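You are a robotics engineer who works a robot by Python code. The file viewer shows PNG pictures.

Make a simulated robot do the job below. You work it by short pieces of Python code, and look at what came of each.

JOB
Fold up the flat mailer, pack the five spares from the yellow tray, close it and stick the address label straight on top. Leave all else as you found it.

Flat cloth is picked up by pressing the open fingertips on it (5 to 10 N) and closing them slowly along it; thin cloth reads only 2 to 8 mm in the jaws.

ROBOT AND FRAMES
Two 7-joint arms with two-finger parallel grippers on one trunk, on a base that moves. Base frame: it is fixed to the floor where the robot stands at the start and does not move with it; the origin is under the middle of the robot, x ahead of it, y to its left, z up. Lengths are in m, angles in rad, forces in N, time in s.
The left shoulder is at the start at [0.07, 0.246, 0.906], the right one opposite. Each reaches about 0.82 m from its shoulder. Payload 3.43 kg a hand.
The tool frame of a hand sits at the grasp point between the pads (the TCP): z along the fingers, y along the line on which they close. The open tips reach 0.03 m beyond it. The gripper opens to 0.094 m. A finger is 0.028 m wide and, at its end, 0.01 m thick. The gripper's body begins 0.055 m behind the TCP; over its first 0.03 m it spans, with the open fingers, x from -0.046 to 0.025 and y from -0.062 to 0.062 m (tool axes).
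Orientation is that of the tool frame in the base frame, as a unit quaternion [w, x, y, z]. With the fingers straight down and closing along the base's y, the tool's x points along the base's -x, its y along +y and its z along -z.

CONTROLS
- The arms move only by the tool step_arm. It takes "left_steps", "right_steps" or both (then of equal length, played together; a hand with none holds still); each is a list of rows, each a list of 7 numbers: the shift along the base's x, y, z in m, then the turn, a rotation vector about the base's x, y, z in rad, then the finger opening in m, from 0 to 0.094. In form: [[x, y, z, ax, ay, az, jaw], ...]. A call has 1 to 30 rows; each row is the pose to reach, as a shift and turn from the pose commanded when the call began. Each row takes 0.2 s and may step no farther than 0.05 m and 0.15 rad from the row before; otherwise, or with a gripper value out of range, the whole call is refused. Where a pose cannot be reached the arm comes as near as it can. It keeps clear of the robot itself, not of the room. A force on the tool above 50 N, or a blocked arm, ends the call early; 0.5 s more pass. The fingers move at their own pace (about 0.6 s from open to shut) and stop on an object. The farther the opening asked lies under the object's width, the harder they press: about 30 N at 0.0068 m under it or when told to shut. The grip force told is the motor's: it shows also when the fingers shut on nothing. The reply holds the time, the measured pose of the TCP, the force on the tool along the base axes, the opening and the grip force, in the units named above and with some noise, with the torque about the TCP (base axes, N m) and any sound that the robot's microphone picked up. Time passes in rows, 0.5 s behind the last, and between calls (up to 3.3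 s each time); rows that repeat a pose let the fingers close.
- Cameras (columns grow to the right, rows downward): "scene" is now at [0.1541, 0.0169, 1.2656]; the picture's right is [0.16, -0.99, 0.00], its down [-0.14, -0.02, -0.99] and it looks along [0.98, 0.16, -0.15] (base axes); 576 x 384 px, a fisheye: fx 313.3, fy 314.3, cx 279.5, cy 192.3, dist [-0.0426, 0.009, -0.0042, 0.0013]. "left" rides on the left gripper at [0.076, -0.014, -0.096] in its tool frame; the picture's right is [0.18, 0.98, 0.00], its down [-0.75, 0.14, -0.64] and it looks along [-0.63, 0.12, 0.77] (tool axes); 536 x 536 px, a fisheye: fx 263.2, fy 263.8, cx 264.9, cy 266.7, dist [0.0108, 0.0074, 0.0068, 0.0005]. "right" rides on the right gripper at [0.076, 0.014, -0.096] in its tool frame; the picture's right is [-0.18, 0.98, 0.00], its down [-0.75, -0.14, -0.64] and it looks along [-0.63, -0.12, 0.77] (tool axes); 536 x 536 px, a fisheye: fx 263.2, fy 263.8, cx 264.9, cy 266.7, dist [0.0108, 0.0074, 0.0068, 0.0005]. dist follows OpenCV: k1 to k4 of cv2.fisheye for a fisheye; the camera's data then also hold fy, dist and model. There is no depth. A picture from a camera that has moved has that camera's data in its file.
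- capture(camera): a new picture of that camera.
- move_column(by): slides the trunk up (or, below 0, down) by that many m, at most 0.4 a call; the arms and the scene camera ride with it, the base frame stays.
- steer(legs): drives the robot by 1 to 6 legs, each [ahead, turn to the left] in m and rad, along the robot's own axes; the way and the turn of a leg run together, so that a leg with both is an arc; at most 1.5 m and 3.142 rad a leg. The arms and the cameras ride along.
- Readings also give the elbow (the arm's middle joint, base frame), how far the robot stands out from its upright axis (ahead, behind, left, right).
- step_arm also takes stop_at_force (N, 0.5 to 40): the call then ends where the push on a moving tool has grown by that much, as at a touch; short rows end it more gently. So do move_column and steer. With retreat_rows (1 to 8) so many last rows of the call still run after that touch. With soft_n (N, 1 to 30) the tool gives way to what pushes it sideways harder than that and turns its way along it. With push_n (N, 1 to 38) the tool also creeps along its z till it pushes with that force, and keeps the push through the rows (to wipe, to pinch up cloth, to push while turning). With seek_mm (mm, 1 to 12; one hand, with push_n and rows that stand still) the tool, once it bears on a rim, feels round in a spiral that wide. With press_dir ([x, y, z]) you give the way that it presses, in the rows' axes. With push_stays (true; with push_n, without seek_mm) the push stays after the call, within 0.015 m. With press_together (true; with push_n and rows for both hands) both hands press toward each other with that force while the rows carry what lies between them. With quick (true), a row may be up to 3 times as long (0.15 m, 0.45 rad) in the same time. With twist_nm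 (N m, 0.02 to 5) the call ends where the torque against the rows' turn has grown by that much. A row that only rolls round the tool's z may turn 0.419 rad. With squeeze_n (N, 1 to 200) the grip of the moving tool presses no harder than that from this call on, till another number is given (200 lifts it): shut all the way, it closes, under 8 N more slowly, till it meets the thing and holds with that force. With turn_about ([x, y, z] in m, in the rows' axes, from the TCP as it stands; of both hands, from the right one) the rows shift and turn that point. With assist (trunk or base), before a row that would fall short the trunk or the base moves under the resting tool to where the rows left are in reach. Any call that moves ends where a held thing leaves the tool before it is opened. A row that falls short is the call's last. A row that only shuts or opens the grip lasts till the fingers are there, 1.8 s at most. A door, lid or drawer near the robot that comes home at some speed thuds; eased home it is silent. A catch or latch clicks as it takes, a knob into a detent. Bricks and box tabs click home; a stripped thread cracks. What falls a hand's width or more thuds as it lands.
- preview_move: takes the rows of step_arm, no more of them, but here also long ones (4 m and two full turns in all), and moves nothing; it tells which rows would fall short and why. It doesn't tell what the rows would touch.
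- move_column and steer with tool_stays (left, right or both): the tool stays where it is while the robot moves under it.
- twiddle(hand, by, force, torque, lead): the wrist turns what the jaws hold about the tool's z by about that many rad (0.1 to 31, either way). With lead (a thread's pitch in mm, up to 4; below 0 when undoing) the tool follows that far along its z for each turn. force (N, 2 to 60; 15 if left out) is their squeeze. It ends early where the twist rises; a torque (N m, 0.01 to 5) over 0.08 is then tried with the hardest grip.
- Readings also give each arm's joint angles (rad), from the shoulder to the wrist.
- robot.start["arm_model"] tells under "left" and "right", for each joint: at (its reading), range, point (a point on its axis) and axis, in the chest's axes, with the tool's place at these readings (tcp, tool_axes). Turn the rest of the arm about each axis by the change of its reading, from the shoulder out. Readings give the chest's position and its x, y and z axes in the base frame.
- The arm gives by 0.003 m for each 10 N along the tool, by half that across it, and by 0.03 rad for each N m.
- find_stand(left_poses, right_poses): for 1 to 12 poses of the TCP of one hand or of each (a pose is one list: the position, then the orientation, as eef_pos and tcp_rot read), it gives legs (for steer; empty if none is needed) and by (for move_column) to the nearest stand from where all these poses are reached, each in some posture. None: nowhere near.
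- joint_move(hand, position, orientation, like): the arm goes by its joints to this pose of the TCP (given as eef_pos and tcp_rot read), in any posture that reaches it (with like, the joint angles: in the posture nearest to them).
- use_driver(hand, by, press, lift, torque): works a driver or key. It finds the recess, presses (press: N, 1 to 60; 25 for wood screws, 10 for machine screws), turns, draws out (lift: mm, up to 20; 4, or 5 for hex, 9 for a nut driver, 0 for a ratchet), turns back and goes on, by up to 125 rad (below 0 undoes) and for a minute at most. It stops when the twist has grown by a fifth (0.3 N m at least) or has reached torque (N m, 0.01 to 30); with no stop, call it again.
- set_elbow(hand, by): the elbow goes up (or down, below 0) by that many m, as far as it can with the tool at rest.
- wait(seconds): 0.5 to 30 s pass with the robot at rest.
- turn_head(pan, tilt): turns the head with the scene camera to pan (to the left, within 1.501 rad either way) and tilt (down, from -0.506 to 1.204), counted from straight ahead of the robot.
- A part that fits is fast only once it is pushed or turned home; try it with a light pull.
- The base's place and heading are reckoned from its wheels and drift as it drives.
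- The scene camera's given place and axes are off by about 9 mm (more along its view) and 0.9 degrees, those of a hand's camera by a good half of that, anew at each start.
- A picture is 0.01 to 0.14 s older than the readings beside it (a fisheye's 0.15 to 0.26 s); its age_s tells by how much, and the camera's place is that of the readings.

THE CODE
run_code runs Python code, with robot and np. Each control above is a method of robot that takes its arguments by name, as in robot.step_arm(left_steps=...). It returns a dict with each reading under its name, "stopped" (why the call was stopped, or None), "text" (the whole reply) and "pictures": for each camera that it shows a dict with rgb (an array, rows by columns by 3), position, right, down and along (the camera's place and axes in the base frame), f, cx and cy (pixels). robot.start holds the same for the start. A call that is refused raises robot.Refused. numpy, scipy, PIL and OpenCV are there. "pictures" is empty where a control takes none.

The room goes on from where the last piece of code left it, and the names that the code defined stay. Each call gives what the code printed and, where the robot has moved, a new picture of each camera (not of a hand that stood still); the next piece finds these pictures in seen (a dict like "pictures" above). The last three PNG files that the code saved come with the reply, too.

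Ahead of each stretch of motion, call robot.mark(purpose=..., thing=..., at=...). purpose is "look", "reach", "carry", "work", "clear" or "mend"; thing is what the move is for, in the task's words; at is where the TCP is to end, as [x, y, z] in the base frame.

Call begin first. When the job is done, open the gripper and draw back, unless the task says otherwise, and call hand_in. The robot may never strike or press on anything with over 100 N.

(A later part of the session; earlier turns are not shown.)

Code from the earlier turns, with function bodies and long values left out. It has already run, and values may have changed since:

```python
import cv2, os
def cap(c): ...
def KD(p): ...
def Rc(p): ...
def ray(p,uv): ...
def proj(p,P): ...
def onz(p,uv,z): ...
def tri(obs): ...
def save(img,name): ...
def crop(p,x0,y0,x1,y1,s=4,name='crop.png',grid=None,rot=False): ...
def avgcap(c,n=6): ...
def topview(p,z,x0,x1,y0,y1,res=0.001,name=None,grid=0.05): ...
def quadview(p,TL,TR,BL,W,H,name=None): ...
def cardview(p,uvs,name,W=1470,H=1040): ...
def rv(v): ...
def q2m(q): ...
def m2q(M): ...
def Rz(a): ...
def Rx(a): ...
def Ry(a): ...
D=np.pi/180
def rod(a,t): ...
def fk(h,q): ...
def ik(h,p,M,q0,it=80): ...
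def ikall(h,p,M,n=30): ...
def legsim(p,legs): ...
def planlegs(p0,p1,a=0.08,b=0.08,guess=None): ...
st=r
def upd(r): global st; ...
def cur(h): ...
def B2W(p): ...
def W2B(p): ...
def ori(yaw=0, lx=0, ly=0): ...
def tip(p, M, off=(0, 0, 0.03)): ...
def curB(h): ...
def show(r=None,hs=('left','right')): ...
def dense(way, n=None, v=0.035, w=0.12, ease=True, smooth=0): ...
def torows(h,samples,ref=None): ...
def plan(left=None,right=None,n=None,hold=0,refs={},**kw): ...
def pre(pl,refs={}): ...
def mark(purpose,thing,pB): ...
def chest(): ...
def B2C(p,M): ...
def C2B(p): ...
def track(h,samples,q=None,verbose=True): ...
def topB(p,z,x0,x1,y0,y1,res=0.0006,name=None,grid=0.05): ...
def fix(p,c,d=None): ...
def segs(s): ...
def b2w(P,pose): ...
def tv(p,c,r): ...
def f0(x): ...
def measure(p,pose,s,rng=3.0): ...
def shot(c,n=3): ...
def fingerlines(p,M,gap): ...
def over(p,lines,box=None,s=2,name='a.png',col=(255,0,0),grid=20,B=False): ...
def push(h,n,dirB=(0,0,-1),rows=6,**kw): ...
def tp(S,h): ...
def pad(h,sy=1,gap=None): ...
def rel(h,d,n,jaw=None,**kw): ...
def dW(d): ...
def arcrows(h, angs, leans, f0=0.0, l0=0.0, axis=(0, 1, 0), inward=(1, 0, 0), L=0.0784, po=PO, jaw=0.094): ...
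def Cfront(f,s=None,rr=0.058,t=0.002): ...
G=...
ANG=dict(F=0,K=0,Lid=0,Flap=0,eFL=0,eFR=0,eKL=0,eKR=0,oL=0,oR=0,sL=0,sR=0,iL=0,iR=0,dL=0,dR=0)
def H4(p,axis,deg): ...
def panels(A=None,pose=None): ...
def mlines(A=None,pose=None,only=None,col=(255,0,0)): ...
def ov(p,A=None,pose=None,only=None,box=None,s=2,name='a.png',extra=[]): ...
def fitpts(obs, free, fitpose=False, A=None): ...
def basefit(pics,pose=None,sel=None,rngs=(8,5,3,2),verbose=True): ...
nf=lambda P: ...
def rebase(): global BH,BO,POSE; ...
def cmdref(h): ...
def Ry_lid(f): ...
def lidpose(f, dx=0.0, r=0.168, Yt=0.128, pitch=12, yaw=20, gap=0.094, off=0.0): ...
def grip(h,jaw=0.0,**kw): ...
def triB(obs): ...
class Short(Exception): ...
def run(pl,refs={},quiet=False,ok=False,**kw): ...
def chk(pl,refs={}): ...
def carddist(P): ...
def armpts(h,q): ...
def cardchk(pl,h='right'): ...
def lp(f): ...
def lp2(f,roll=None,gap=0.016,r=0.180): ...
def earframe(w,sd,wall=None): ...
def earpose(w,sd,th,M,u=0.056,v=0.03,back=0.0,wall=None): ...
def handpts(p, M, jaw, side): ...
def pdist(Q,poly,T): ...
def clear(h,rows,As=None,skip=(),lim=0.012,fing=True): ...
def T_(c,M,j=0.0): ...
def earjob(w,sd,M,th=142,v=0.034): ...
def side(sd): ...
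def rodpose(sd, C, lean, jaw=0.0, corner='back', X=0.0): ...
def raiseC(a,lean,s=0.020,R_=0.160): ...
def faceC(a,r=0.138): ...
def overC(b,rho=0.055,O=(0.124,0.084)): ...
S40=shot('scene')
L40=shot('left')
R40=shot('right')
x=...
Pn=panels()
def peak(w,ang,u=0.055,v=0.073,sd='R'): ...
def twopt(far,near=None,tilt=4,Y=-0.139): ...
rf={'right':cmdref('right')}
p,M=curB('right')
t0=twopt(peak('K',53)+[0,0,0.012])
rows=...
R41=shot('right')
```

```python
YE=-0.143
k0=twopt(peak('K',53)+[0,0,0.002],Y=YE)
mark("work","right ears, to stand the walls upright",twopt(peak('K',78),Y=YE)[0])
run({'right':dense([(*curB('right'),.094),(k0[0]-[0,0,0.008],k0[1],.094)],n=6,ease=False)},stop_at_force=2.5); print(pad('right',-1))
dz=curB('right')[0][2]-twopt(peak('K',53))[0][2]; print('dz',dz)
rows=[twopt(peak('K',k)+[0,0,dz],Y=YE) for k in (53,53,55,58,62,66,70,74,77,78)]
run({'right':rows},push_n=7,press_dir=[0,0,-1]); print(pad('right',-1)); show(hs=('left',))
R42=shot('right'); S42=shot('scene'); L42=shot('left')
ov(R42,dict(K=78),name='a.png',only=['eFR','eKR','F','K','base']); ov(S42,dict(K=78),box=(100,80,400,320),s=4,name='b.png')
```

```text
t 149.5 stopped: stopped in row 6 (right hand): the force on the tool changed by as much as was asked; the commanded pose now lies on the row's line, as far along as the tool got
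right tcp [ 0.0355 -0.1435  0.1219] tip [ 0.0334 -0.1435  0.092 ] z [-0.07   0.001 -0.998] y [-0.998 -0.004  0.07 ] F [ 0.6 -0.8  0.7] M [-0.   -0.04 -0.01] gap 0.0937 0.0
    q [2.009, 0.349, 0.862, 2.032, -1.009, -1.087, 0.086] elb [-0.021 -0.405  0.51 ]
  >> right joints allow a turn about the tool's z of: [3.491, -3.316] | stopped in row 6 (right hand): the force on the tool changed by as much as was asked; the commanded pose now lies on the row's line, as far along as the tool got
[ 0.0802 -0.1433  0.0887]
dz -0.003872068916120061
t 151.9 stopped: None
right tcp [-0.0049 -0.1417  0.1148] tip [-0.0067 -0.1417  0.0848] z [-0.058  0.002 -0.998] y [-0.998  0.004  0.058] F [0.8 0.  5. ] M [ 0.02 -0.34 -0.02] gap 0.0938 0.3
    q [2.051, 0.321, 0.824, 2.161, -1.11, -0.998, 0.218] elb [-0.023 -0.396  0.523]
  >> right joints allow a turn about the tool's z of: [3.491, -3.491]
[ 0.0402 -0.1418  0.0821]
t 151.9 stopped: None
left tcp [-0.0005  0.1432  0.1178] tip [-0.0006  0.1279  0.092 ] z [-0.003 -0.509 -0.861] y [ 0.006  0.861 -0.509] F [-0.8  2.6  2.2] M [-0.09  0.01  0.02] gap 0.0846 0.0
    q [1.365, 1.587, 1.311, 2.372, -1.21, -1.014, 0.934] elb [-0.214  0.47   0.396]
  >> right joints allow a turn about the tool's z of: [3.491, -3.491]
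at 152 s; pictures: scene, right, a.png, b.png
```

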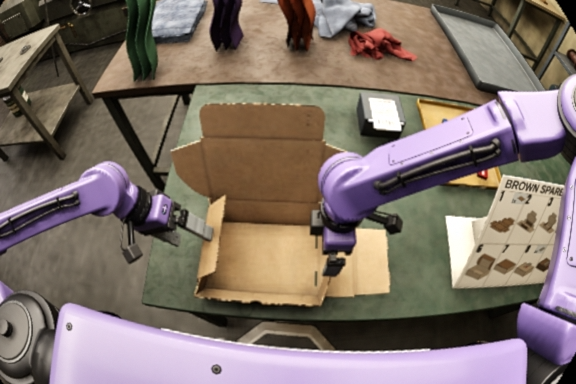

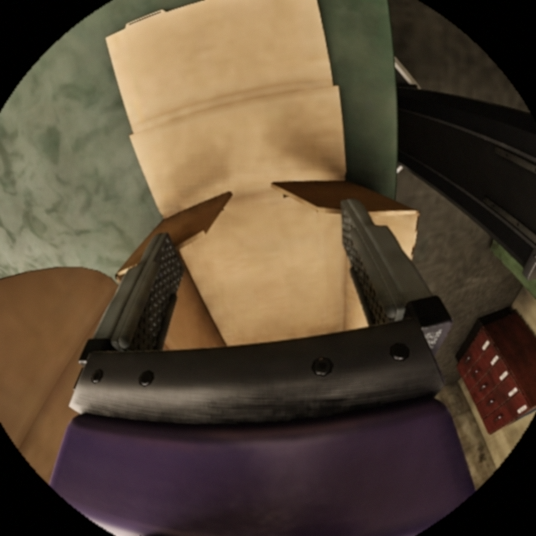

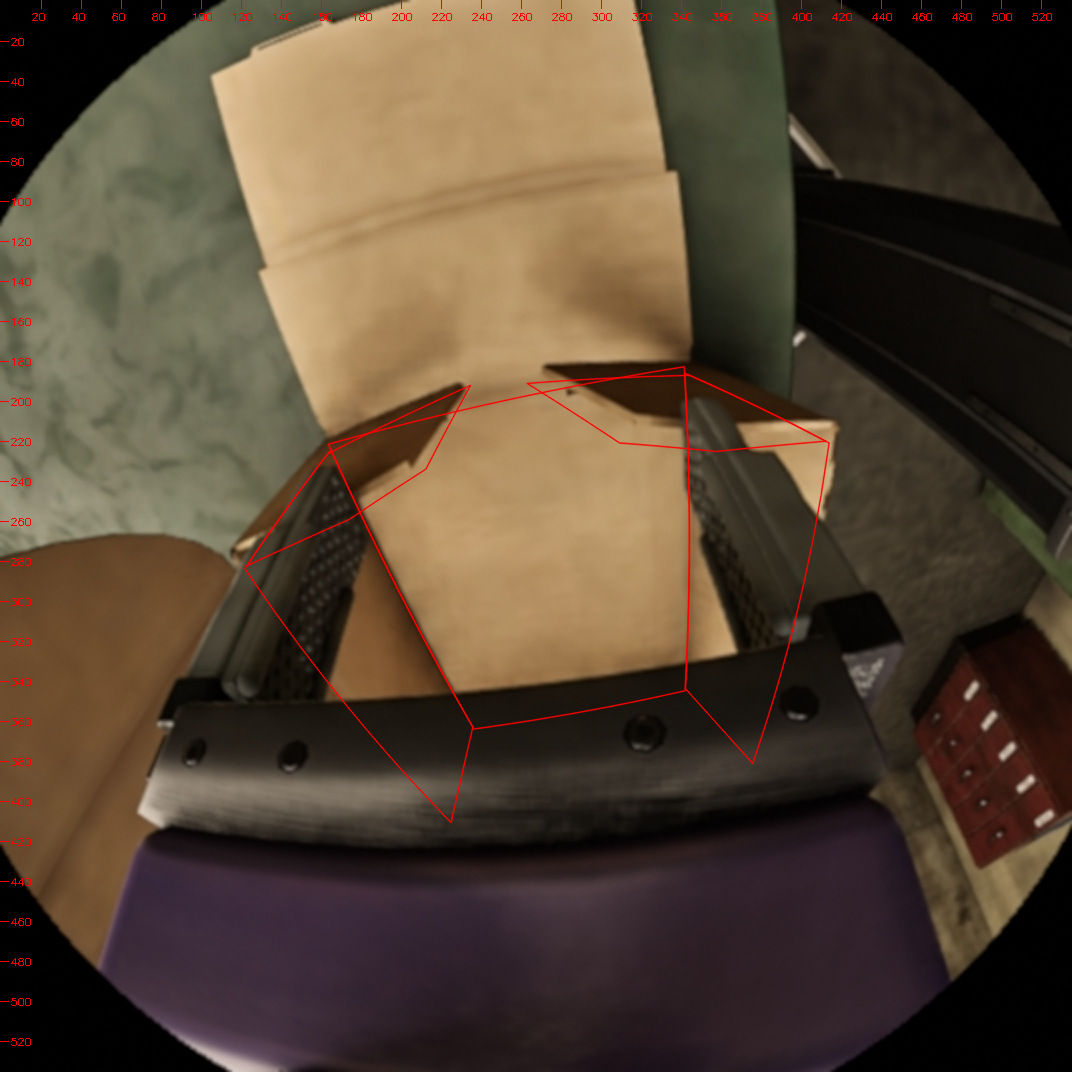

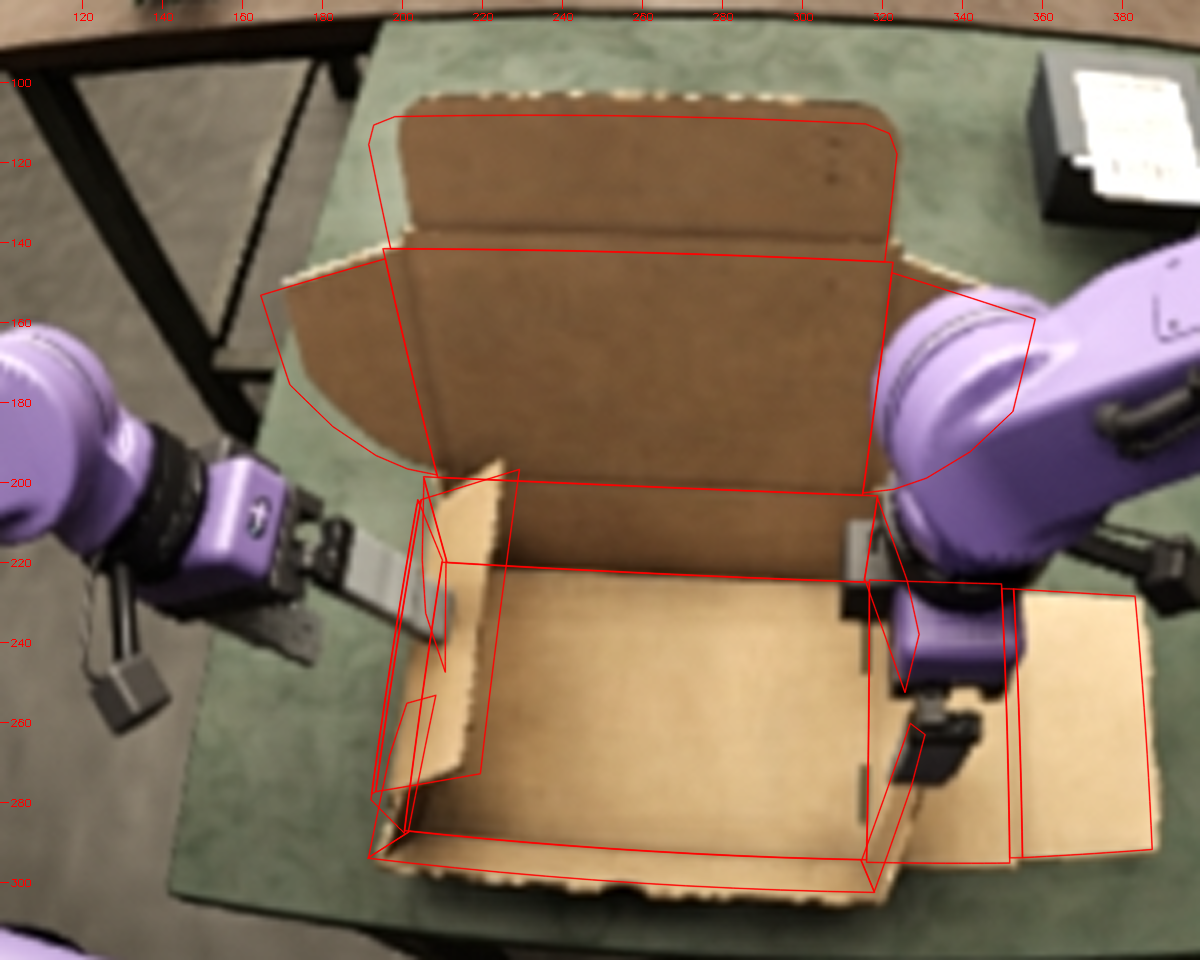

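```python
POSE=np.array([-0.002,-0.004,0.0]); off=np.array([-0.002,0,-0.0025])
rows=[twopt(peak('K',k)+off,peak('F',f)+off+[0.003*max(0,(80-f)/14),0,0],Y=YE) for k,f in ((78,68),(79,71),(81,75),(83,79),(85,83),(87,86),(89,89),(91,91),(91,91),(91,91))]
print(curB('right')[0],[(r_[0].round(4),round(r_[2],3)) for r_ in rows])
mark("work","right ears, to stand the walls upright",rows[-1][0])
run({'right':rows},push_n=12,press_dir=[0,0,-1],push_stays=True); print(pad('right',-1),pad('right',1)); show(hs=('left',))
R43=shot('right'); S43=shot('scene'); L43=shot('left')
ANG.update(K=90,F=90)
ov(R43,name='a.png',only=['eFR','eKR','F','K','base']); ov(S43,box=(100,80,400,320),s=4,name='b.png'); save(cv2.resize(L43['rgb'],None,fx=2,fy=2,interpolation=cv2.INTER_CUBIC),'c.png')
```

```text
[-0.0049 -0.1417  0.1148] [(array([-0.0068, -0.143 ,  0.1144]), np.float64(0.093)), (array([-0.0056, -0.143 ,  0.1135]), np.float64(0.087)), (array([-0.0046, -0.143 ,  0.1118]), np.float64(0.079)), (array([-0.0038, -0.143 ,  0.1098]), np.float64(0.071)), (array([-0.0028, -0.143 ,  0.1076]), np.float64(0.063)), (array([-0.0024, -0.143 ,  0.1056]), np.float64(0.057)), (array([-0.0021, -0.143 ,  0.1034]), np.float64(0.05)), (array([-0.0021, -0.143 ,  0.1016]), np.float64(0.045)), (array([-0.0021, -0.143 ,  0.1016]), np.float64(0.045)), (array([-0.0021, -0.143 ,  0.1016]), np.float64(0.045))]
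t 154.0 stopped: None
right tcp [-0.003  -0.1431  0.1056] tip [-0.0032 -0.1434  0.0756] z [-0.009 -0.008 -1.   ] y [-1.    -0.003  0.009] F [-1.2 -2.  11.7] M [-0.12 -0.1  -0.02] gap 0.0447 0.1
    q [2.054, 0.283, 0.794, 2.168, -1.204, -0.958, 0.281] elb [-0.02  -0.387  0.524]
  >> right joints allow a turn about the tool's z of: [3.316, -3.491]
[ 0.0191 -0.1433  0.0754] [-0.0256 -0.1434  0.0758]
t 154.0 stopped: None
left tcp [-0.0008  0.1432  0.1179] tip [-0.0009  0.128   0.0921] z [-0.002 -0.509 -0.861] y [ 0.008  0.861 -0.509] F [0.3 3.1 1.9] M [-0.09 -0.02  0.  ] gap 0.0849 0.0
    q [1.365, 1.587, 1.311, 2.372, -1.211, -1.014, 0.937] elb [-0.214  0.47   0.396]
  >> right joints allow a turn about the tool's z of: [3.316, -3.491]
at 154 s; pictures: scene, right, a.png, b.png, c.png
```

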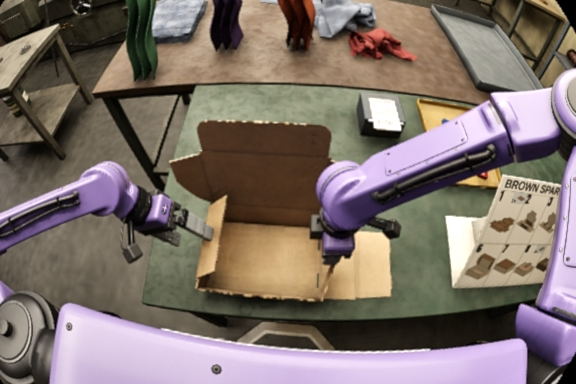

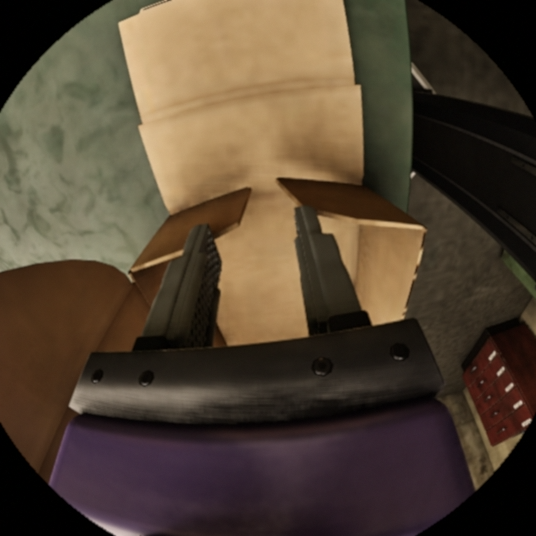

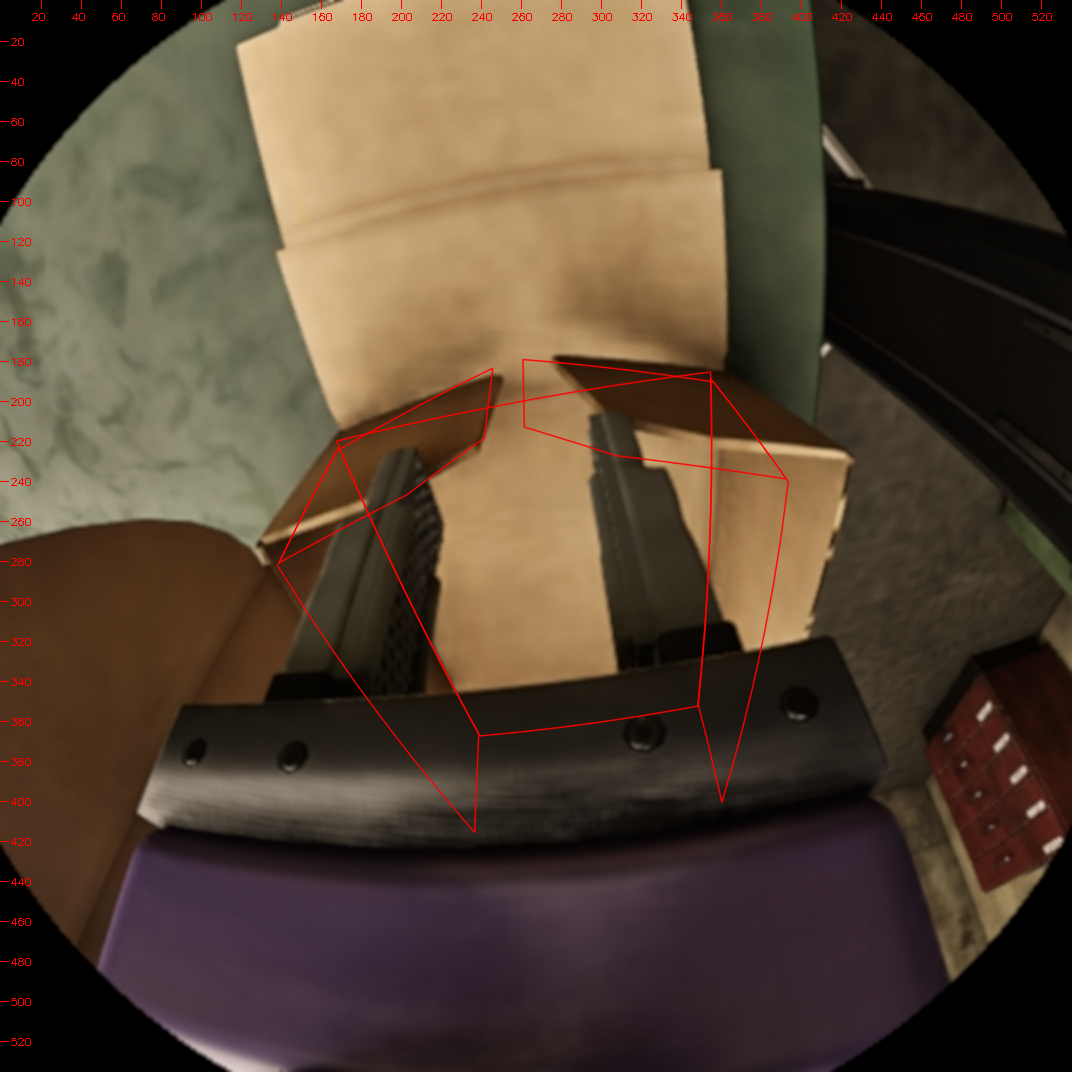

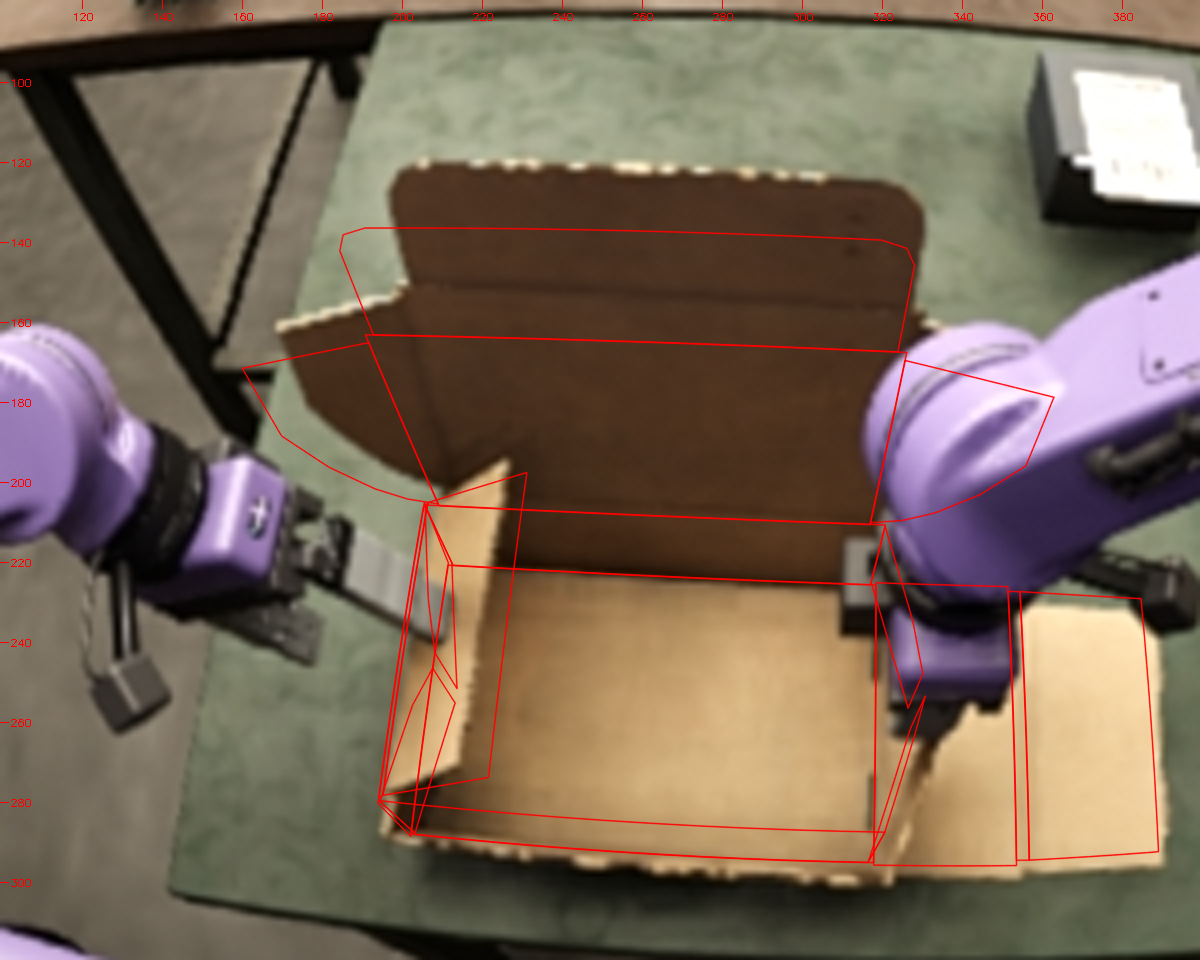

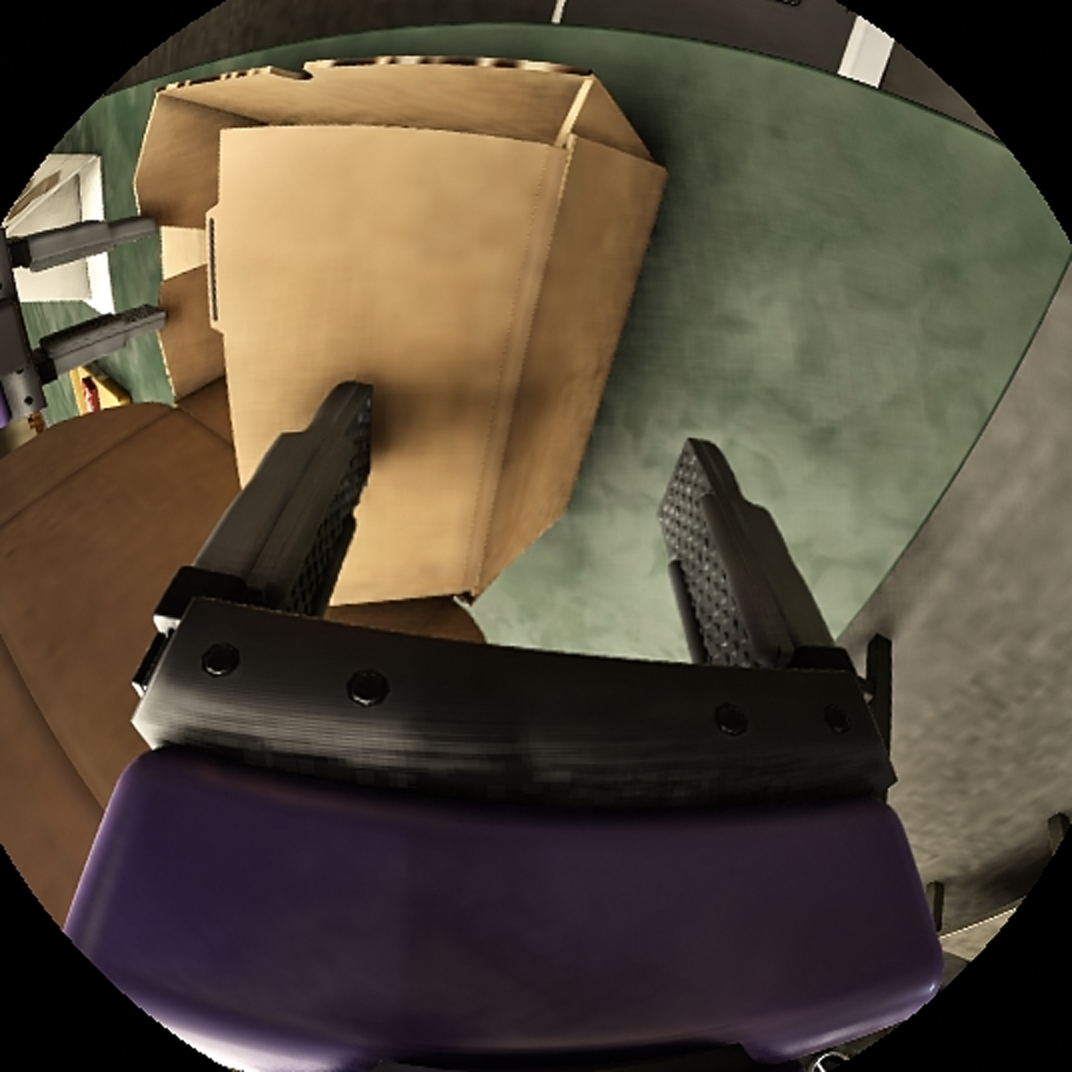

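```python
obs=[(R43,'oR',1,(360.5,84.5)),(R43,'oR',2,(138,126)),(R43,'iR',2,(118,22)),(R43,'oR',3,(170,215)),(R43,'oR',0,(363,183)),
 (R43,'eFR',1,(277,179)),(R43,'F',1,(423,229)),(R43,'eKR',1,(250,188)),(R43,'K',1,(130,272)),
 (S43,'iR',1,(390,296)),(S43,'F',1,(321,300)),(S43,'F',2,(195.5,288)),(L43,'F',2,(295,38)),(L43,'F',1,(80,47)),(L43,'oL',0,(333,85)),(L43,'K',2,(233,300))]
x=fitpts(obs,['F','K','eFR','eKR'],True,A=dict(F=82,K=84))
P_=POSE+x[4:]*[.001,.001,D]; print(P_)
ov(R43,dict(zip(['F','K','eFR','eKR'],x)),P_,name='a.png',only=['eFR','eKR','F','K','base','oR'])
ov(L43,dict(zip(['F','K','eFR','eKR'],x)),P_,name='b.png',only=['eFR','eKR','F','K','oL','iL'])
```

```text
{'F': np.float64(77.3), 'K': np.float64(85.0), 'eFR': np.float64(73.2), 'eKR': np.float64(79.1)} [-1.0596 -4.9889 -1.7883] res [-1.3  0.8  0.5 -1.3 -0.1 -0.9 -1.7 -3.2 -1.1 -0.9 -5.7 -0.8  0.8  2.3
  3.8 -1.6  0.8  1.8  0.3  0.7  0.4 -1.  -0.9 -1.   0.1 -1.2 -5.6 -2.8
  2.5 -0.6  1.2  3.2]
[-0.0031 -0.009  -0.0312]
at 154 s; pictures: a.png, b.png
```

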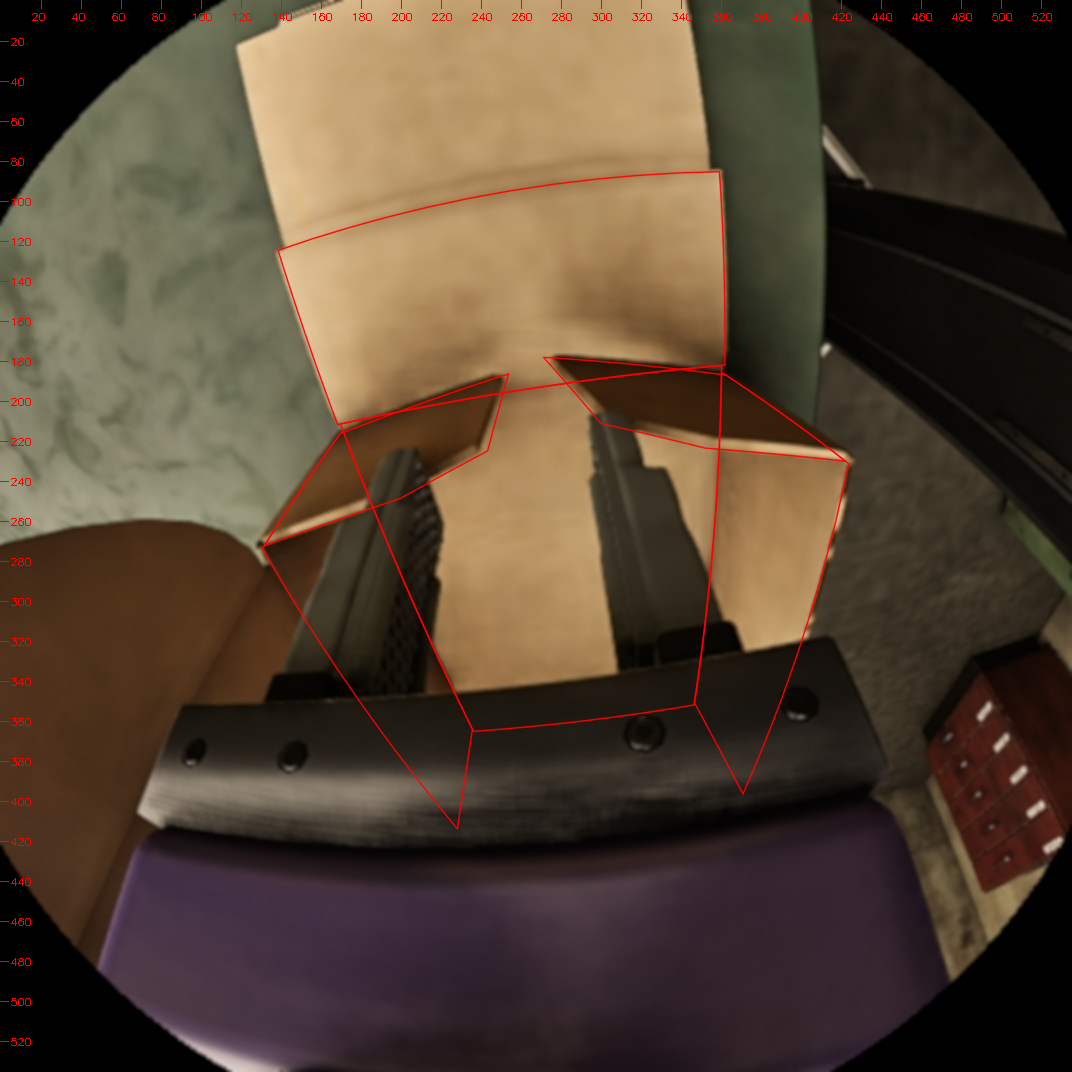

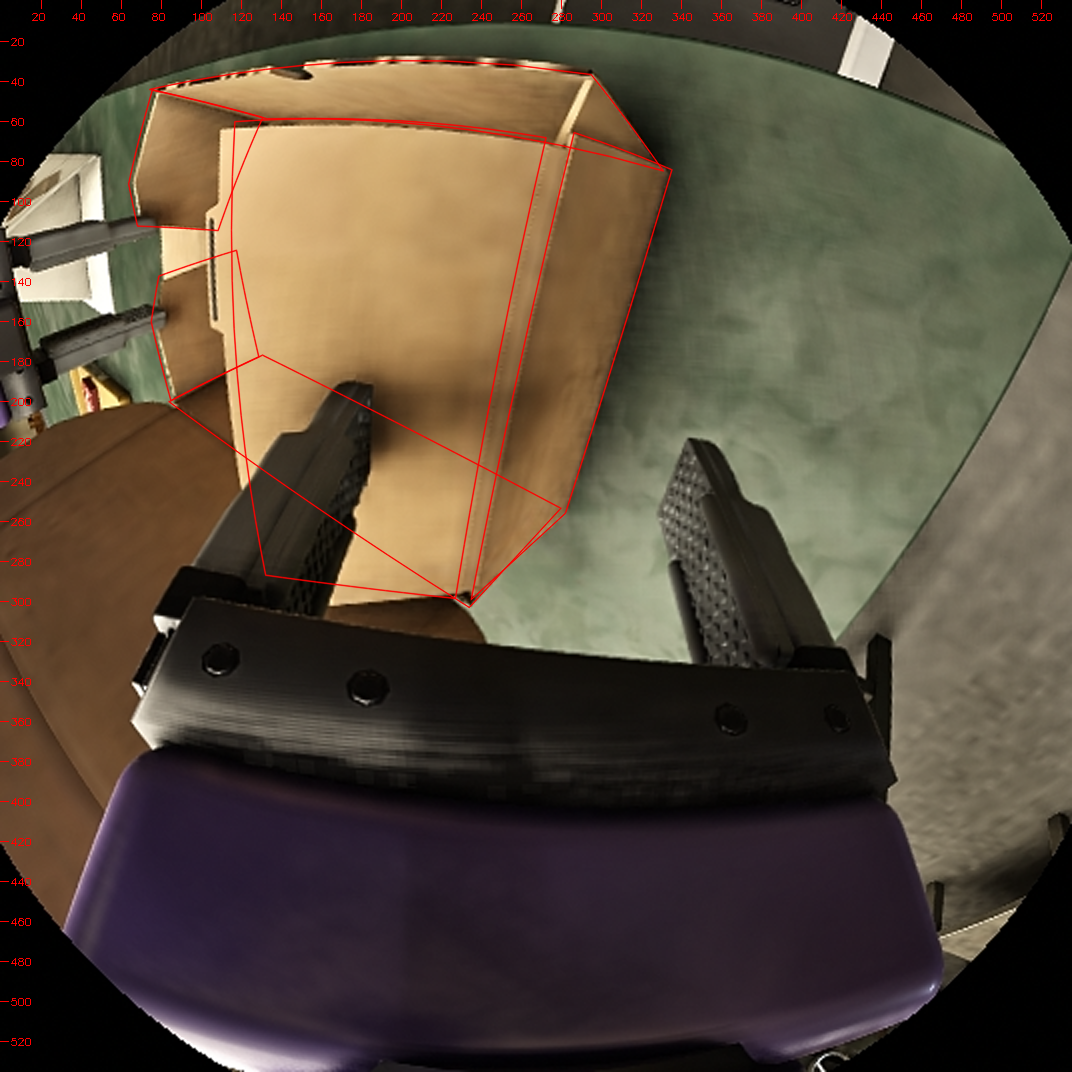

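```python
POSE=P_; rebase(); ANG.update(F=77.3,K=85,eFR=73,eKR=79)
p,M=curB('right'); g=st['right_finger_gap']
near=p+M@np.array([0,g/2+.01,.03]); far=p+M@np.array([0,-g/2-.01,.03]); print(near,far)
def rot2(P,cx,deg):
    c=np.array([cx,P[1],-0.002]); return c+rv([0,deg*D,0])@(P-c)
rows=[]
for t in (0,.12,.28,.46,.64,.82,1,1,1):
    n_=rot2(near,-G.a,13.5*t); f_=rot2(far,G.a,-6*t); d=f_-n_
    tl=np.arctan2(-d[2],d[0])-np.arctan2(-(far-near)[2],(far-near)[0]); M2=Ry(tl)@M
    rows.append((*tip((n_+f_)/2,M2),np.linalg.norm(d)-.02))
print([(r_[0].round(4),round(r_[2],4)) for r_ in rows][-1],rows[-1][1][:,2]); chk({'right':rows})
mark("work","right ears, to stand the walls upright",rows[-1][0])
run({'right':rows},push_n=14,press_dir=[0,0,-1],push_stays=True); show(hs=('left',))
R44=shot('right'); S44=shot('scene'); L44=shot('left')
ov(R44,dict(F=90,K=90),name='a.png',only=['eFR','eKR','F','K','base','oR']); ov(L44,dict(F=90,K=90),name='b.png',only=['eFR','eKR','F','K','oL','iL'])
```

```text
[-0.0283 -0.1354  0.0759] [ 0.0363 -0.1332  0.0753]
(array([ 0.002 , -0.1341,  0.095 ]), np.float64(0.0211)) [ 0.2153 -0.0081 -0.9765]
t 156.0 stopped: None
right tcp [ 0.0036 -0.1342  0.0956] tip [ 0.0101 -0.1343  0.0663] z [ 0.218 -0.004 -0.976] y [-0.975 -0.032 -0.218] F [ 1.1 -2.  10.1] M [-0.1  -0.1   0.02] gap 0.0198 0.1
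    q [2.107, 0.166, 0.731, 2.279, -1.627, -0.911, 0.717] elb [-0.009 -0.347  0.535]
  >> right joints allow a turn about the tool's z of: [2.269, -3.665]
t 156.0 stopped: None
left tcp [-0.0024  0.1518  0.1179] tip [-0.002   0.1366  0.0921] z [ 0.015 -0.509 -0.861] y [-0.021  0.86  -0.509] F [0.1 1.9 0.9] M [-0.1   0.03 -0.02] gap 0.0849 0.1
    q [1.365, 1.585, 1.311, 2.372, -1.21, -1.016, 0.937] elb [-0.228  0.469  0.398]
  >> right joints allow a turn about the tool's z of: [2.269, -3.665]
at 156 s; pictures: scene, right, a.png, b.png
```

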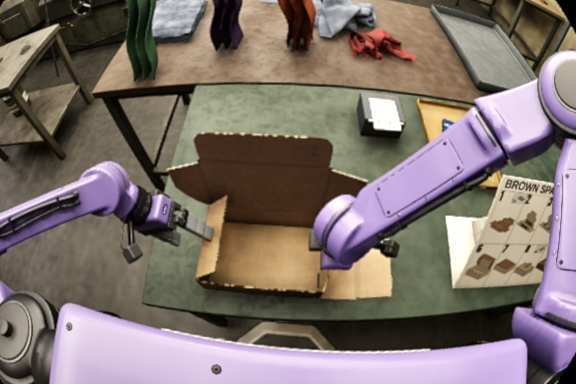

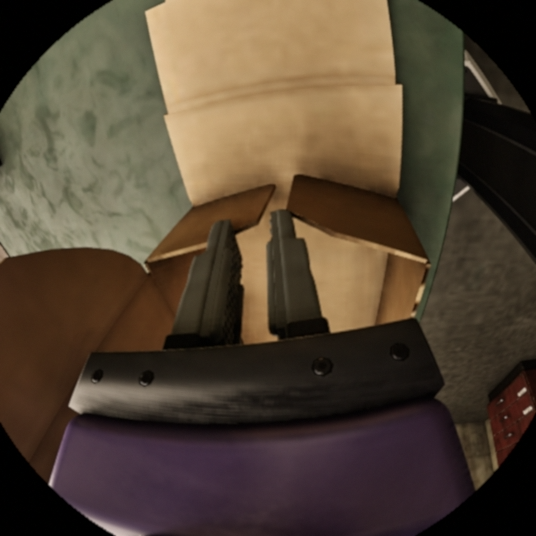

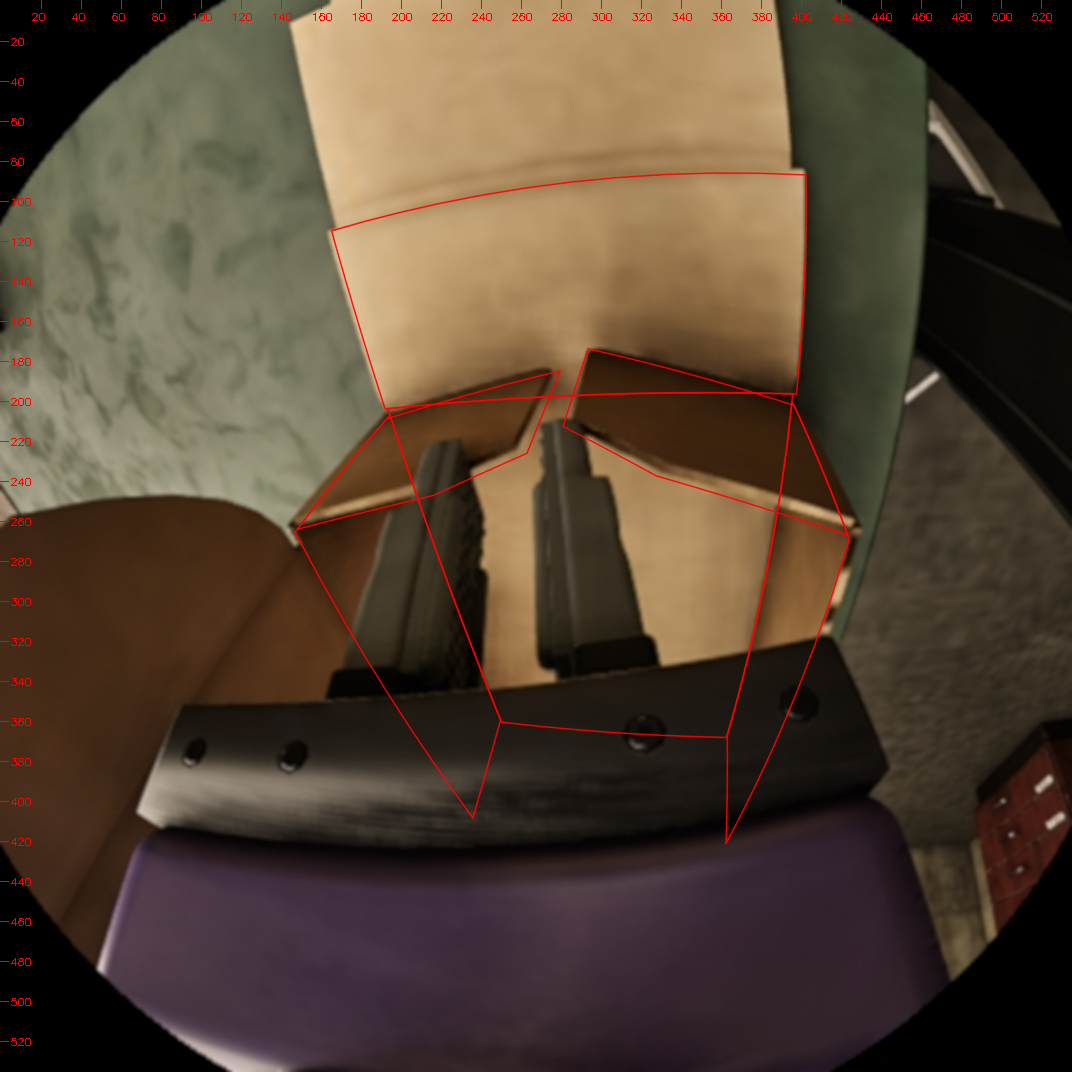

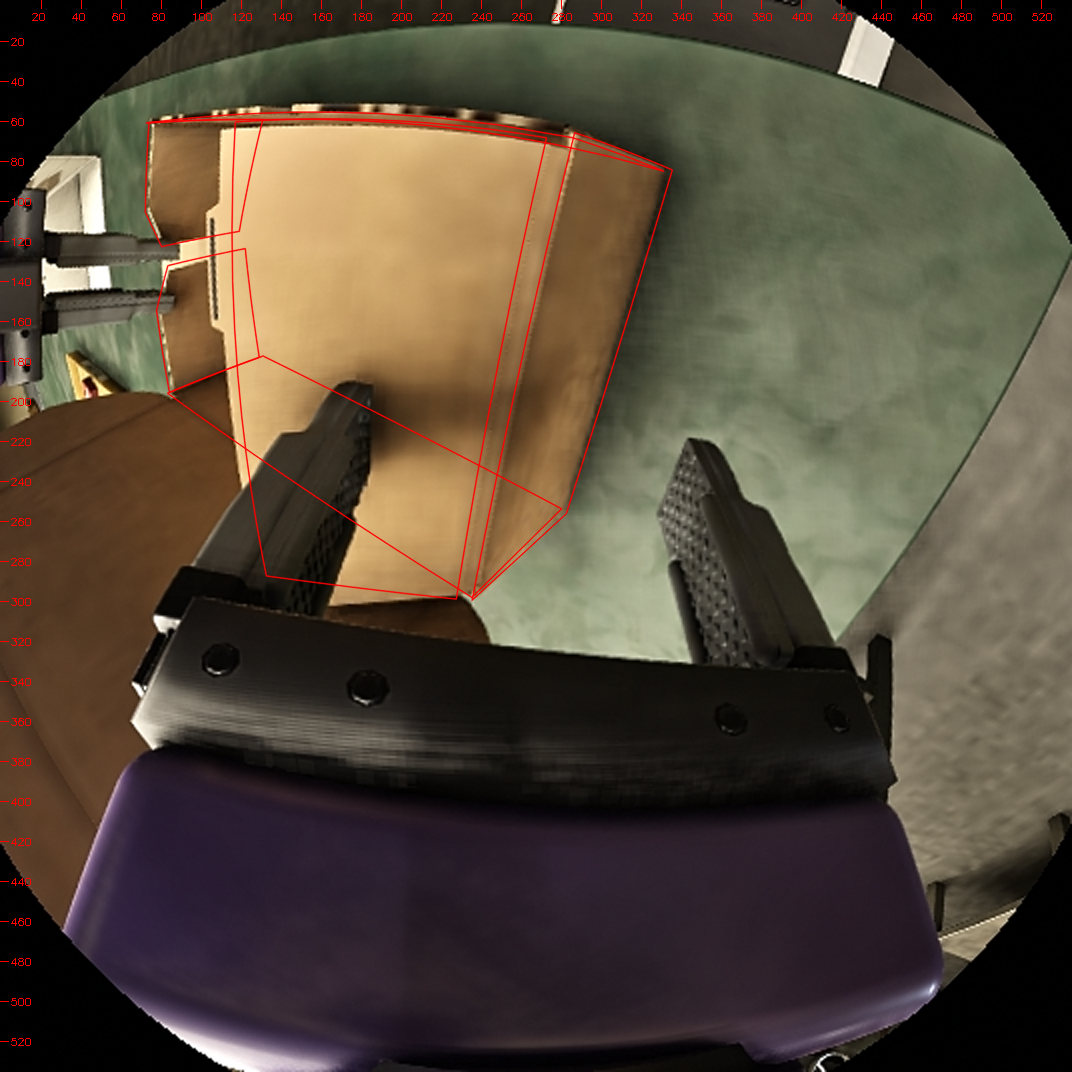

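```python
ANG.update(F=89.5,K=89)
def rollpose(sd,b,lean,rho=0.048,ymin=0.131,gmin=0.0,X=0.0):
    s_=b/2*D; h2=np.array([G.b-G.s2*np.sin(s_),0.002+G.s1+G.s2*np.cos(s_)])
    e=np.array([-np.sin(b*D),np.cos(b*D)]); m=np.array([np.cos(b*D),np.sin(b*D)])
    P=h2+rho*e+0.003*m
    yv=np.array([np.cos(lean*D),-np.sin(lean*D)])
    C=P+(0.010*yv if yv@m>0 else 0)      # pad corner
    gap=min(0.094,max(gmin,(ymin-C[0])/yv[0]))
    return rodpose(sd,C,lean,gap,'pad',X)
print(curB('left')[0],rollpose('L',48,30,gmin=.085)[0])
spec=((55,29,.082),(65,28,.077),(76,26,.071),(88,24,.066),(100,23,0),(112,21,0),(124,19,0),(136,16,0),(146,13,0),(150,12,0))
rows=[rollpose('L',b,l,gmin=g) for b,l,g in spec]
for r_ in rows: print(r_[0].round(4),round(r_[2],4))
chk({'left':rows})
mark("work","left inner wall",rows[-1][0]); run({'left':rows}); show(hs=('right',))
R45=shot('right'); S45=shot('scene'); L45=shot('left')
A=dict(oL=90,sL=75,iL=75,eFL=90,eKL=90)
ov(L45,A,name='b.png',only=['F','K','oL','iL','sL']); crop(S45,170,170,290,310,7,'a.png',grid=20)
```

```text
[-0.0024  0.1518  0.1179] [0.     0.1498 0.1212]
[0.     0.1441 0.1184] 0.082
[0.     0.1279 0.118 ] 0.077
[0.     0.1207 0.1121] 0.071
[0.     0.1154 0.1043] 0.066
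[0.     0.1135 0.095 ] 0.0635
[0.     0.1134 0.0865] 0.0607
[0.     0.1143 0.0788] 0.056
[0.     0.1156 0.0728] 0.0492
[0.     0.1171 0.069 ] 0.0424
[0.     0.1179 0.0675] 0.0395
t 158.5 stopped: None
left tcp [0.0011 0.1167 0.0686] tip [0.0011 0.1104 0.0392] z [ 0.    -0.21  -0.978] y [-0.002  0.978 -0.21 ] F [-0.6 -1.5  2.9] M [-0.13  0.03 -0.03] gap 0.0401 1.4
    q [1.374, 1.223, 1.216, 2.334, -1.588, -1.229, 1.522] elb [-0.133  0.439  0.376]
  >> left joints allow a turn about the tool's z of: [4.538, -1.396]
t 158.5 stopped: None
right tcp [ 0.0031 -0.1355  0.0935] tip [ 0.0097 -0.1357  0.0642] z [ 0.22  -0.004 -0.976] y [-0.975 -0.037 -0.219] F [-0.1 -2.6 13.2] M [-0.12 -0.16  0.04] gap 0.0202 0.0
    q [2.105, 0.164, 0.731, 2.278, -1.63, -0.909, 0.717] elb [-0.007 -0.347  0.535]
  >> left joints allow a turn about the tool's z of: [4.538, -1.396]
at 159 s; pictures: scene, left, b.png, a.png
```

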